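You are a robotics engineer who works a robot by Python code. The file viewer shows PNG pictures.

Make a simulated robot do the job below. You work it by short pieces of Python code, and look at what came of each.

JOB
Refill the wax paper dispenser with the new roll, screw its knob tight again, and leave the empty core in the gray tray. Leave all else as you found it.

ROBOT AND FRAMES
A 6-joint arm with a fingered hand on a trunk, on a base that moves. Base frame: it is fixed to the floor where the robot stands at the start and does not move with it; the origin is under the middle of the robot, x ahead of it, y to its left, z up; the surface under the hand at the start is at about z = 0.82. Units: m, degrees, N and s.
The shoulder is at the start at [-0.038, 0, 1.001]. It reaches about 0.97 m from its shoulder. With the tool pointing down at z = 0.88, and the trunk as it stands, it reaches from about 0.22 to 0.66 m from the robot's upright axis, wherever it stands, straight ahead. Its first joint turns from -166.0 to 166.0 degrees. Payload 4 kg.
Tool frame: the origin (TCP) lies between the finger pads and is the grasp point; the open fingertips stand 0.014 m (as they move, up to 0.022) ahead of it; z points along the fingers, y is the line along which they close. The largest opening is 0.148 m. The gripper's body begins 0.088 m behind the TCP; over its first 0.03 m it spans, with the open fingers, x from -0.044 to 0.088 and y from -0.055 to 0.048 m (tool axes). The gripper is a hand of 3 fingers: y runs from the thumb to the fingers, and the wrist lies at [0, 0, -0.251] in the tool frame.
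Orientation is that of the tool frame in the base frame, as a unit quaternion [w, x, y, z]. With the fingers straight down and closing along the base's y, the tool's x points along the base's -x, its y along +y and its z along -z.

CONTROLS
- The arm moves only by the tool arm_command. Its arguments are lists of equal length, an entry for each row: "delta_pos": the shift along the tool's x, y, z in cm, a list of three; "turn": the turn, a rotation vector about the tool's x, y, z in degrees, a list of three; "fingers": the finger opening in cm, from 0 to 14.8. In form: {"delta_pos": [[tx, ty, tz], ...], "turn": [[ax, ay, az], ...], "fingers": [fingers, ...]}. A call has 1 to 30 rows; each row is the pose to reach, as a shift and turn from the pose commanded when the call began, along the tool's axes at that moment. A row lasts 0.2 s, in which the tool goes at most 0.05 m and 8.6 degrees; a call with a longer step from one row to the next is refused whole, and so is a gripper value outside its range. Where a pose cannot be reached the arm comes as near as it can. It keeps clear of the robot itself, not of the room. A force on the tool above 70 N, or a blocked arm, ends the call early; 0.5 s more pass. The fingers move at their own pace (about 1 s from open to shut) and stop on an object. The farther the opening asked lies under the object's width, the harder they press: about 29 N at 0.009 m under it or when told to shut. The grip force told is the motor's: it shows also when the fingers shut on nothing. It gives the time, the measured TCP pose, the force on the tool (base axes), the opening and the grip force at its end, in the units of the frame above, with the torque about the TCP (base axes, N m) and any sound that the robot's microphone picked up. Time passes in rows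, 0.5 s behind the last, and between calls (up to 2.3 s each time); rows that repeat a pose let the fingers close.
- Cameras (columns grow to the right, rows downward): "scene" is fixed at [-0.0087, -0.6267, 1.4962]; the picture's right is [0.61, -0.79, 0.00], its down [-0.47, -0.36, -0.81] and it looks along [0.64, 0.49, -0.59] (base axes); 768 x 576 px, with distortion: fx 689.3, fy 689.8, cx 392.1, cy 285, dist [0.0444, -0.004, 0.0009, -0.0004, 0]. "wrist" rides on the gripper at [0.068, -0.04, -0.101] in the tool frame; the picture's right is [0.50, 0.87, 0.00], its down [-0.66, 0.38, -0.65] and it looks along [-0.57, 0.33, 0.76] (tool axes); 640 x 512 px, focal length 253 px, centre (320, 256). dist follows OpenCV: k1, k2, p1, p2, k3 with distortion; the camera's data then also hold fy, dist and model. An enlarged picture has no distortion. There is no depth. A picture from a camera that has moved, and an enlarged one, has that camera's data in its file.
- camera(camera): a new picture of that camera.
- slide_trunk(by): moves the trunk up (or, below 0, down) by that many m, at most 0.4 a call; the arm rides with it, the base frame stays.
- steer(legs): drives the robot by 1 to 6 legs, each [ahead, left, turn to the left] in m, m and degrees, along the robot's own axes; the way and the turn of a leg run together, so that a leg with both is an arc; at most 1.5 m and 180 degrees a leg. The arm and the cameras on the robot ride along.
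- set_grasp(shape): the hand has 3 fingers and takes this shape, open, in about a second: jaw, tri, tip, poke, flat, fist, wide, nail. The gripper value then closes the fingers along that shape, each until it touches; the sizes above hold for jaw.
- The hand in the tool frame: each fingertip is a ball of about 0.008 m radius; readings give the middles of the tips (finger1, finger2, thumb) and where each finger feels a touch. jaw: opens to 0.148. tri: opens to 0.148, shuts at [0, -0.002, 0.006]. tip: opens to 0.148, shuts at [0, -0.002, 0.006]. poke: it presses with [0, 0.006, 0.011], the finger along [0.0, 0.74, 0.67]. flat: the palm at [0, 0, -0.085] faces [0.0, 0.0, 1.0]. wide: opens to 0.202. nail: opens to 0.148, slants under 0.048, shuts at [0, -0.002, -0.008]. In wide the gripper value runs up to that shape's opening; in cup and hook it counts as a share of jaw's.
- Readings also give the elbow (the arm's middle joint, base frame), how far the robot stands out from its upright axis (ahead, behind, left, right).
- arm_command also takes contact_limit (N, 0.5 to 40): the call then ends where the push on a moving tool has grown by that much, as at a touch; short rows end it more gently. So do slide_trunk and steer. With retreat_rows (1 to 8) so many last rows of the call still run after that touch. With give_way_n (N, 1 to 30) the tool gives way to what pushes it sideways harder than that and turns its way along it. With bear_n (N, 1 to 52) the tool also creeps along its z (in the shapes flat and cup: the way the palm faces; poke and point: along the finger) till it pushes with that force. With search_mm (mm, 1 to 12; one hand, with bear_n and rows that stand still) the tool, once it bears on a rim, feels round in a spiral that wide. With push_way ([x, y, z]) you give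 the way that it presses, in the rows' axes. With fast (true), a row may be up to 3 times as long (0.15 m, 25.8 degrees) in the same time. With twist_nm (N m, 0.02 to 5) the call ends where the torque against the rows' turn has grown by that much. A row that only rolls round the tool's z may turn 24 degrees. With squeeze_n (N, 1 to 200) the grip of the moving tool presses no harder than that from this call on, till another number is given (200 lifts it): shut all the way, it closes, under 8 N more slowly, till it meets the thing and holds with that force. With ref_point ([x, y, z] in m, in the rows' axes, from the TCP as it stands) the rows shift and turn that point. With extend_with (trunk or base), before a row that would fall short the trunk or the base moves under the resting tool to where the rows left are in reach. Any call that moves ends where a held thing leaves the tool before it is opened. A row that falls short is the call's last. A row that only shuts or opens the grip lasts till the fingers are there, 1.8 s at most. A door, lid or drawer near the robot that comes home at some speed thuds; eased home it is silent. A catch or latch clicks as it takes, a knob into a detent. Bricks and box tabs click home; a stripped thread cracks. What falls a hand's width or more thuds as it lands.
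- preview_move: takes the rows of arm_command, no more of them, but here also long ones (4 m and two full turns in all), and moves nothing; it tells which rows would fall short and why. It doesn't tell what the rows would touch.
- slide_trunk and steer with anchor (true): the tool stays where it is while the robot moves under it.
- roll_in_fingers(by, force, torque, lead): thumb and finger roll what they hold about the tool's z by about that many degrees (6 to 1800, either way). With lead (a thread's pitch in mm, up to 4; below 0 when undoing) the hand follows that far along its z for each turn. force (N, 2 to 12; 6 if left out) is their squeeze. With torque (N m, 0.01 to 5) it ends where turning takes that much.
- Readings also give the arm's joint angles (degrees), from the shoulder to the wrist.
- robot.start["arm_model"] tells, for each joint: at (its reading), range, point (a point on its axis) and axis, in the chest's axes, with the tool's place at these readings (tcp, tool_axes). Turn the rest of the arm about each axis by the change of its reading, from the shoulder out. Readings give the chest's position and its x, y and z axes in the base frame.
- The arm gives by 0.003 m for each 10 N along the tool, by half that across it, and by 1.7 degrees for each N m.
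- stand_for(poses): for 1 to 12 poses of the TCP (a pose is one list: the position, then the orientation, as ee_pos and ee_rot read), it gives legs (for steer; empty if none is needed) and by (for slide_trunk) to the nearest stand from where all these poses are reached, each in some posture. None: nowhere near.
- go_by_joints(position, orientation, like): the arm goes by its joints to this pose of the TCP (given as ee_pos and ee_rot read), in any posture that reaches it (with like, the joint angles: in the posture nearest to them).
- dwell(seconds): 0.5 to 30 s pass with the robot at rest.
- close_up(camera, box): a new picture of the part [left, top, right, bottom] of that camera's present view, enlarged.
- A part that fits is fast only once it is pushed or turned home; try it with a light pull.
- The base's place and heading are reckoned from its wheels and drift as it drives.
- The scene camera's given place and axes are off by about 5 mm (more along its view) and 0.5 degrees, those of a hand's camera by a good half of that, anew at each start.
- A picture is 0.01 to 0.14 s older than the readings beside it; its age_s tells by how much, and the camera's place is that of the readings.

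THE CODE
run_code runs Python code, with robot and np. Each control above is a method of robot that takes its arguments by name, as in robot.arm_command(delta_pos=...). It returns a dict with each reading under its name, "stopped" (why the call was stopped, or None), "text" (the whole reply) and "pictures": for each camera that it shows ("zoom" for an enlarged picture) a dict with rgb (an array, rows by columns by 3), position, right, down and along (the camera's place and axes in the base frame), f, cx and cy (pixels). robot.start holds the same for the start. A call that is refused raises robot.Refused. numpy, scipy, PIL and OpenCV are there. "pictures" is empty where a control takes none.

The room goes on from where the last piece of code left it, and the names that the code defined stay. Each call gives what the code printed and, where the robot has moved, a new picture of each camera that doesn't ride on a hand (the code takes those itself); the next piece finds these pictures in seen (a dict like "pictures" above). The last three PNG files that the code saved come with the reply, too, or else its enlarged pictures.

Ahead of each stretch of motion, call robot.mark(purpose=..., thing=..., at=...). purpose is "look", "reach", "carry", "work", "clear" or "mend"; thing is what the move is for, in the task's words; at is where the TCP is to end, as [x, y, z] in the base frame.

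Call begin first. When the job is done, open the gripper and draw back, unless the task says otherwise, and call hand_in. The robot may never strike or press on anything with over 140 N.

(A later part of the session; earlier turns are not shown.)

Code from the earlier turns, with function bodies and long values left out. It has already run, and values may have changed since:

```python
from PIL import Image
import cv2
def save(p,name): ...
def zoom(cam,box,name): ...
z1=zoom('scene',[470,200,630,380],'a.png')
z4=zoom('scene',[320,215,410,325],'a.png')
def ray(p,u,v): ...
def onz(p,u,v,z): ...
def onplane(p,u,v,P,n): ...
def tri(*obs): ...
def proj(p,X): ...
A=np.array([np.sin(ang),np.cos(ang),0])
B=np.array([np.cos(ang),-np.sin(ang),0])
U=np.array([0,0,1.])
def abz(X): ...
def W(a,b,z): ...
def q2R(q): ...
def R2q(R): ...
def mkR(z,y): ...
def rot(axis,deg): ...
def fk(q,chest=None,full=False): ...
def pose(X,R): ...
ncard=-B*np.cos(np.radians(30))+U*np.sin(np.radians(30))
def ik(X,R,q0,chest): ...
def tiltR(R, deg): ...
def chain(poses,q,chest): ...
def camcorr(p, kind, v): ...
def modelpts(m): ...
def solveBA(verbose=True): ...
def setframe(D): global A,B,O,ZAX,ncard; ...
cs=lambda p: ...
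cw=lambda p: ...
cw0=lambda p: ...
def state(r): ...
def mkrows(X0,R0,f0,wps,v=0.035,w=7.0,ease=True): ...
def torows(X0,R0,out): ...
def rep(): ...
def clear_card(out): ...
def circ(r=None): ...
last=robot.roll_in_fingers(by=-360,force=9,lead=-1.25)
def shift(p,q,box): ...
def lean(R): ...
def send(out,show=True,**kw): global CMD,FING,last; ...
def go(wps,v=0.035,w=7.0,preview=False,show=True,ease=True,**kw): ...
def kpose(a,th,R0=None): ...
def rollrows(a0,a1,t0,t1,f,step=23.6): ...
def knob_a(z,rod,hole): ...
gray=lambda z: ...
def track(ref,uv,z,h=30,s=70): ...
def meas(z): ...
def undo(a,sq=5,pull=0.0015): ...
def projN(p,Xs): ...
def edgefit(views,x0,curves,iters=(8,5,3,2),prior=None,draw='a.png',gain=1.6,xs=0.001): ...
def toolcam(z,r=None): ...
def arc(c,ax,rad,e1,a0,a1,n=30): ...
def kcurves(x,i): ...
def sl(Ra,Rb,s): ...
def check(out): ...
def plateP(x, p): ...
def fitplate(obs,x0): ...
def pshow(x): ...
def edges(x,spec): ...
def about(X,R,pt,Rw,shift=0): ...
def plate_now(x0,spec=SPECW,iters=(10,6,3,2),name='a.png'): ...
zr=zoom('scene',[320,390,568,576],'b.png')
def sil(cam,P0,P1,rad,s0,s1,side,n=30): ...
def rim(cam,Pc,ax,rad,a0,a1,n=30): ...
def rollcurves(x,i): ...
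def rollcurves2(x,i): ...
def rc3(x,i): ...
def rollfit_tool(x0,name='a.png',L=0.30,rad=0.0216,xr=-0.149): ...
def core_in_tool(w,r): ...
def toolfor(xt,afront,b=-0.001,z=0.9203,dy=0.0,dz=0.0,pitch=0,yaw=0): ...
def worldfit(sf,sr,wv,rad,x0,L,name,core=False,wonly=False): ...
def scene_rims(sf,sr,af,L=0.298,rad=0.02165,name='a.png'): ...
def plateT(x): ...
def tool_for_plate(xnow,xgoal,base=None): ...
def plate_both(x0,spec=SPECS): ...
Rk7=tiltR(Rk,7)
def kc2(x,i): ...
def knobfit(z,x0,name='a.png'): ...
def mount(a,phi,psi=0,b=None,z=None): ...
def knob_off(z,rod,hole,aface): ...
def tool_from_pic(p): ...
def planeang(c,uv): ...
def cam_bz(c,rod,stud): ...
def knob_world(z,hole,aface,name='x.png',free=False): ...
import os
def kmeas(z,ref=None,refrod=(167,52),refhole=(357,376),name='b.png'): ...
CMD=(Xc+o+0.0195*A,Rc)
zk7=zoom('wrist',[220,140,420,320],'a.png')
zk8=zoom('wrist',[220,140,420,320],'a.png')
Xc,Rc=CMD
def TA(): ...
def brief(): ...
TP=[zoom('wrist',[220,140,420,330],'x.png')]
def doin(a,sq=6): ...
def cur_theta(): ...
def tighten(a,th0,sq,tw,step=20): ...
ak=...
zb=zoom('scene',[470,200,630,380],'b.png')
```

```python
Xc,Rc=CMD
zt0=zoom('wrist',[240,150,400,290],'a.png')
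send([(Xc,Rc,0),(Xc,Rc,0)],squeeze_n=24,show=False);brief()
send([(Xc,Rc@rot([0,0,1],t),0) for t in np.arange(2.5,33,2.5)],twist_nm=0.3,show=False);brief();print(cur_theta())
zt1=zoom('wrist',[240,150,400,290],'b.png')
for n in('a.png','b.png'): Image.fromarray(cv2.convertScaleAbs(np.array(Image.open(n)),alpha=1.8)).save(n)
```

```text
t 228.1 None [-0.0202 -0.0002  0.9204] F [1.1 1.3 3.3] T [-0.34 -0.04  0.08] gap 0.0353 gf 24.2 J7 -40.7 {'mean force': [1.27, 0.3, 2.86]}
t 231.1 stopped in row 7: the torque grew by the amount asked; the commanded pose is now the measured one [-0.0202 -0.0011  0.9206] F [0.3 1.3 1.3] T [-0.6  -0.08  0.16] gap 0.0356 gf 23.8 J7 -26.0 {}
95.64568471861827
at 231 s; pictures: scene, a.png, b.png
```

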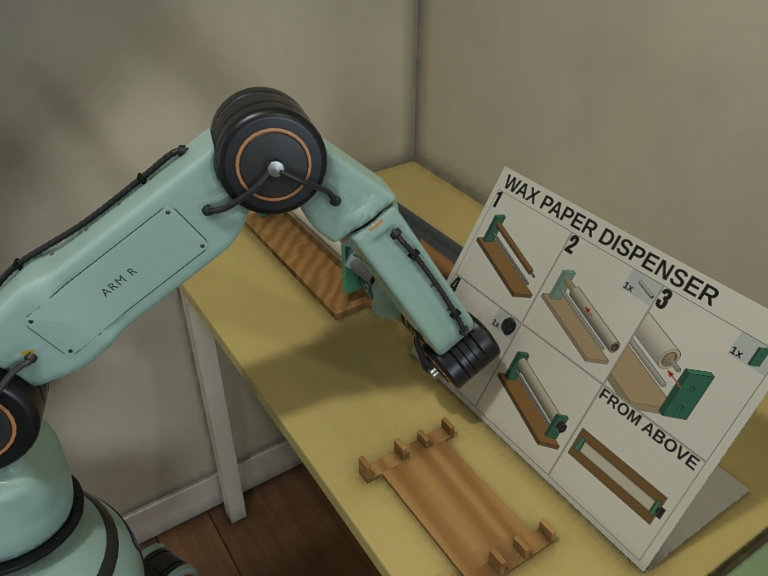

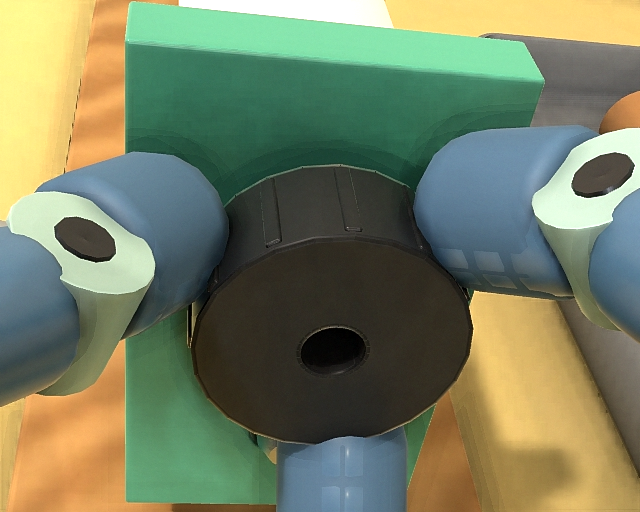

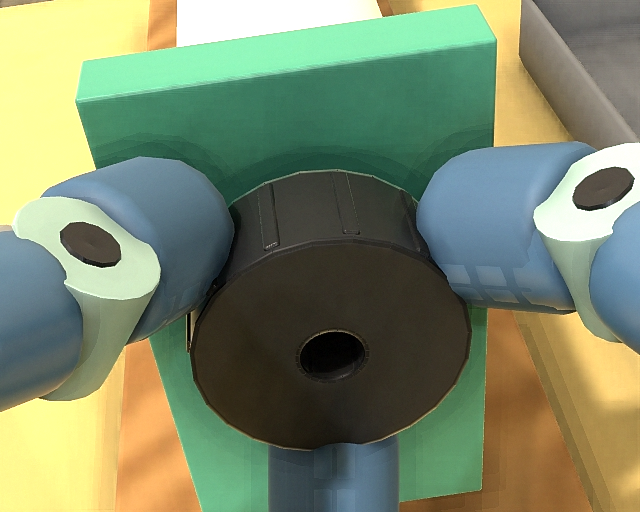

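```python
Xc,Rc=CMD
Rrel=Rc@rot([0,0,1],-2.5)
Xend=W(-0.10,-0.13,1.03)
Rend=mkR(-U*np.cos(np.radians(35))+A*np.sin(np.radians(35)),A)@rot([0,0,1],25)
robot.mark(purpose='clear',thing='dispenser knob',at=[float(c) for c in Xend])
out=[(Xc,Rrel,5.2),(Xc-0.008*A+0.001*ncard,Rrel,5.2),(Xc-0.022*A+0.005*ncard,Rrel,5.2)]
out+=mkrows(out[-1][0],Rrel,5.2,[(Xc-0.034*A+0.04*ncard,sl(Rrel,Rend,0.12),6),(Xend,Rend,9)])
check(out)
send(out,squeeze_n=200)
zf=zoom('scene',[320,215,410,325],'a.png')
zg=zoom('scene',[230,130,480,330],'b.png')
wf=robot.camera(camera='wrist')['pictures']['wrist'];save(wf,'c.png')
```

```text
[-0.02  -0.001  0.921] [ 37.  40. 101.  81.  98. -29.] 0.0 f 5.2 cam [-0.124 -0.007  1.011] 0.099 body 0.061 wrist 0.078
[-0.028 -0.002  0.921] [ 37.  40. 100.  81.  99. -29.] 0.0 f 5.2 cam [-0.132 -0.008  1.011] 0.1 body 0.062 wrist 0.079
[-0.042 -0.005  0.923] [ 39.  40. 100.  79. 100. -29.] 0.0 f 5.2 cam [-0.146 -0.011  1.013] 0.104 body 0.066 wrist 0.083
[-0.046 -0.016  0.929] [ 40.  39. 101.  77. 100. -32.] 0.0 f 5.4 cam [-0.148 -0.023  1.022] 0.119 body 0.077 wrist 0.091
[-0.053 -0.032  0.938] [ 41.  36. 101.  73. 100. -37.] 0.0 f 5.9 cam [-0.151 -0.043  1.034] 0.141 body 0.093 wrist 0.104
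[-0.057 -0.043  0.946] [ 41.  34. 101.  69. 100. -41.] 0.0 f 6.1 cam [-0.152 -0.057  1.046] 0.16 body 0.105 wrist 0.114
[-0.062 -0.053  0.954] [ 42.  32. 101.  66. 100. -46.] 0.0 f 6.4 cam [-0.152 -0.071  1.056] 0.177 body 0.116 wrist 0.125
[-0.066 -0.063  0.961] [ 42.  30. 102.  62. 100. -50.] 0.0 f 6.6 cam [-0.153 -0.086  1.066] 0.195 body 0.129 wrist 0.136
[-0.071 -0.073  0.969] [ 43.  27. 102.  59.  99. -55.] 0.0 f 6.8 cam [-0.154 -0.101  1.075] 0.212 body 0.141 wrist 0.149
[-0.075 -0.082  0.976] [ 43.  25. 102.  56.  98. -59.] 0.0 f 7.0 cam [-0.156 -0.115  1.083] 0.228 body 0.154 wrist 0.164
[-0.079 -0.09   0.983] [ 43.  22. 103.  54.  98. -64.] 0.0 f 7.2 cam [-0.157 -0.129  1.09 ] 0.244 body 0.167 wrist 0.179
[-0.083 -0.098  0.99 ] [ 43.  19. 104.  51.  96. -69.] 0.0 f 7.4 cam [-0.158 -0.143  1.097] 0.259 body 0.179 wrist 0.194
[-0.086 -0.106  0.996] [ 44.  17. 104.  49.  95. -73.] 0.0 f 7.6 cam [-0.159 -0.156  1.102] 0.273 body 0.192 wrist 0.211
[-0.09  -0.112  1.002] [ 44.  14. 105.  47.  93. -78.] 0.0 f 7.8 cam [-0.161 -0.168  1.107] 0.286 body 0.204 wrist 0.228
[-0.092 -0.118  1.008] [ 44.  11. 106.  45.  92. -82.] 0.0 f 8.1 cam [-0.162 -0.179  1.11 ] 0.298 body 0.216 wrist 0.245
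[-0.095 -0.123  1.014] [ 44.   8. 107.  43.  90. -87.] 0.0 f 8.3 cam [-0.164 -0.189  1.113] 0.308 body 0.227 wrist 0.262
[-0.097 -0.126  1.019] [ 44.   5. 108.  42.  88. -91.] 0.0 f 8.5 cam [-0.165 -0.198  1.115] 0.316 body 0.238 wrist 0.279
[-0.099 -0.129  1.024] [ 43.   2. 110.  41.  85. -96.] 0.0 f 8.7 cam [-0.167 -0.205  1.116] 0.323 body 0.248 wrist 0.295
[-0.1   -0.13   1.028] [  43.   -0.  111.   40.   83. -101.] 0.0 f 8.9 cam [-0.169 -0.211  1.116] 0.328 body 0.257 wrist 0.311
[-0.1  -0.13  1.03] [  43.   -1.  111.   40.   81. -103.] 0.0 f 9.0 cam [-0.169 -0.213  1.116] 0.33 body 0.26 wrist 0.318
t 235.5 stop None abz [-0.0999 -0.128   1.0335] F(a,b,z) [-0.   0.2 -0.6] T [ 0.012 -0.025 -0.02 ] gap 0.0891 gf 0.0 q [43.1, -0.7, 0.0, 110.2, 39.4, 82.6, -101.6]
   tips [[0.046, 0.0262, 0.0068], [-0.0447, 0.026, 0.0065], [-0.0008, -0.0529, 0.0054]] {"joints allow a turn about the tool's z of": [270.0, -70.0]}
at 235 s; pictures: scene, a.png, b.png, c.png
```

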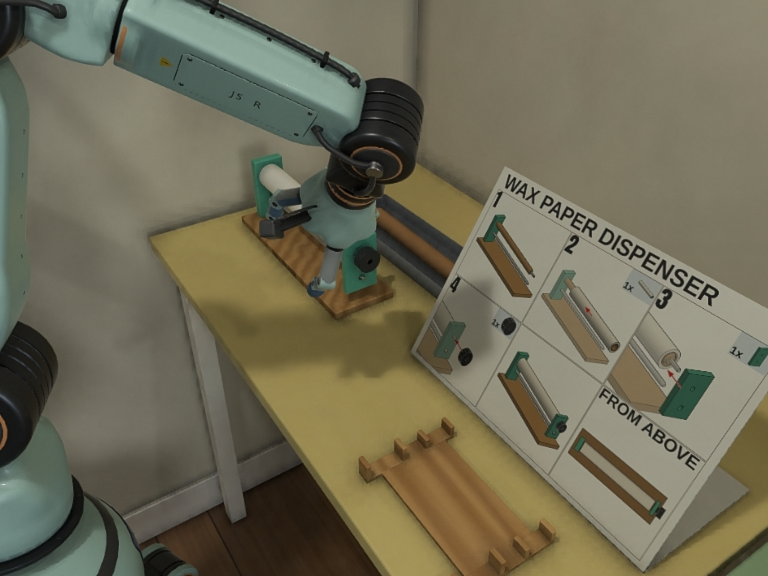

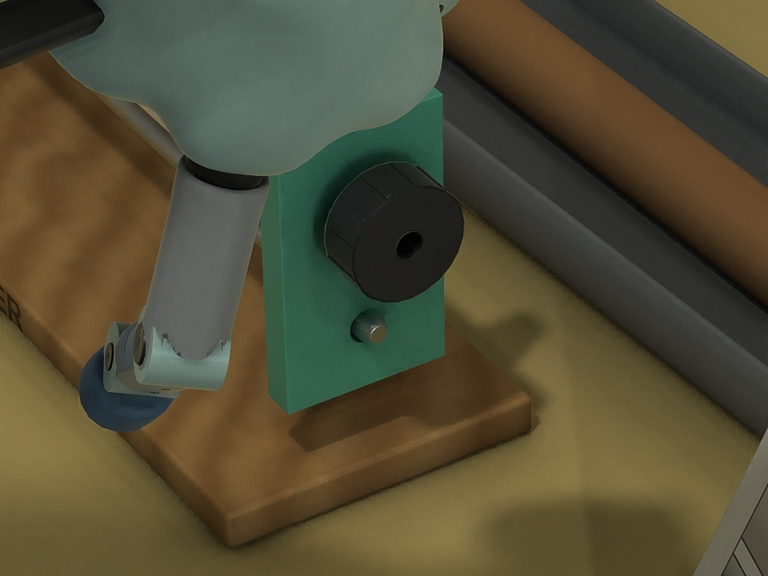

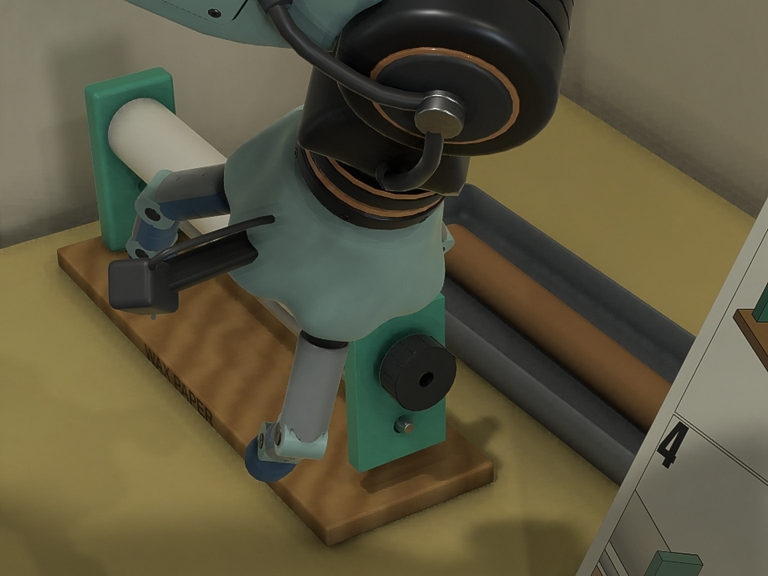

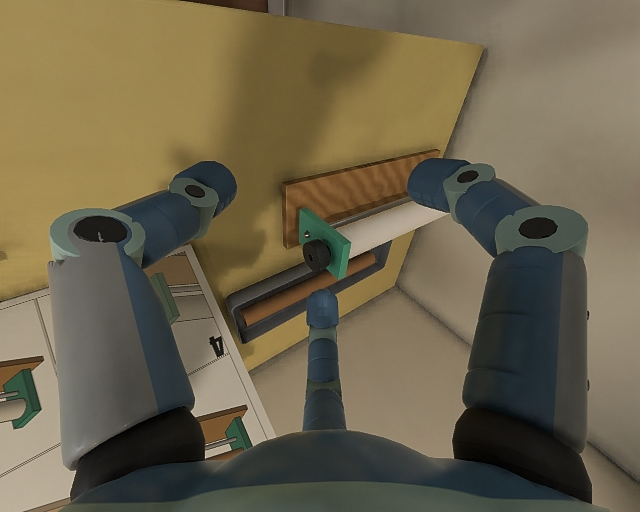

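```python
za=zoom('wrist',[210,170,450,362],'a.png')
print('knob',track(z4,(409,245),zf,h=30,s=20),'rod',track(z4,(378,333),zf,h=14,s=20),'base',track(z4,(231,525),zf,h=25,s=20))
zr2=zoom('scene',[320,390,568,576],'b.png');print('rack',track(zr,(700,440),zr2,h=40,s=30),track(zr,(395,115),zr2,h=35,s=30))
zb=zoom('scene',[470,200,630,380],'x.png');print('card',shift(z1,zb,(130,40,340,300)));os.remove('x.png')
```

```text
knob ((np.float32(408.92725), np.float32(244.91925)), 0.9840588569641113) rod ((np.float32(377.93805), np.float32(332.90942)), 0.9631271362304688) base ((np.float32(230.88275), np.float32(527.2964)), 0.900436520576477)
rack ((np.float32(699.99976), np.float32(440.023)), 0.998686671257019) ((np.float32(395.01062), np.float32(114.99414)), 0.9991288781166077)
card (3, -2, 0.95)
at 235 s; pictures: a.png, b.png
```

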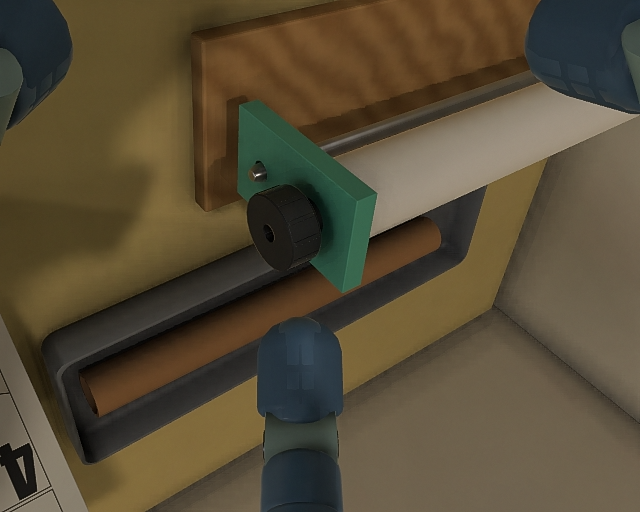

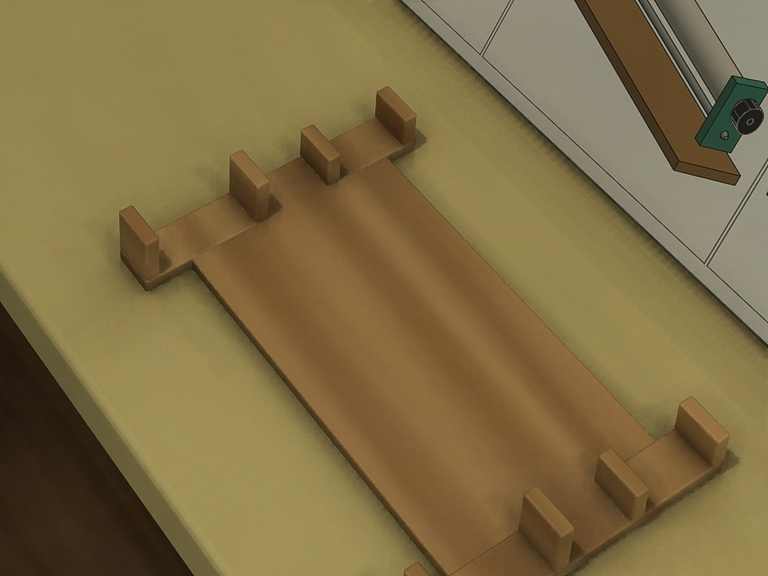

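Request:
hand_in()

```text
Handed in.
```

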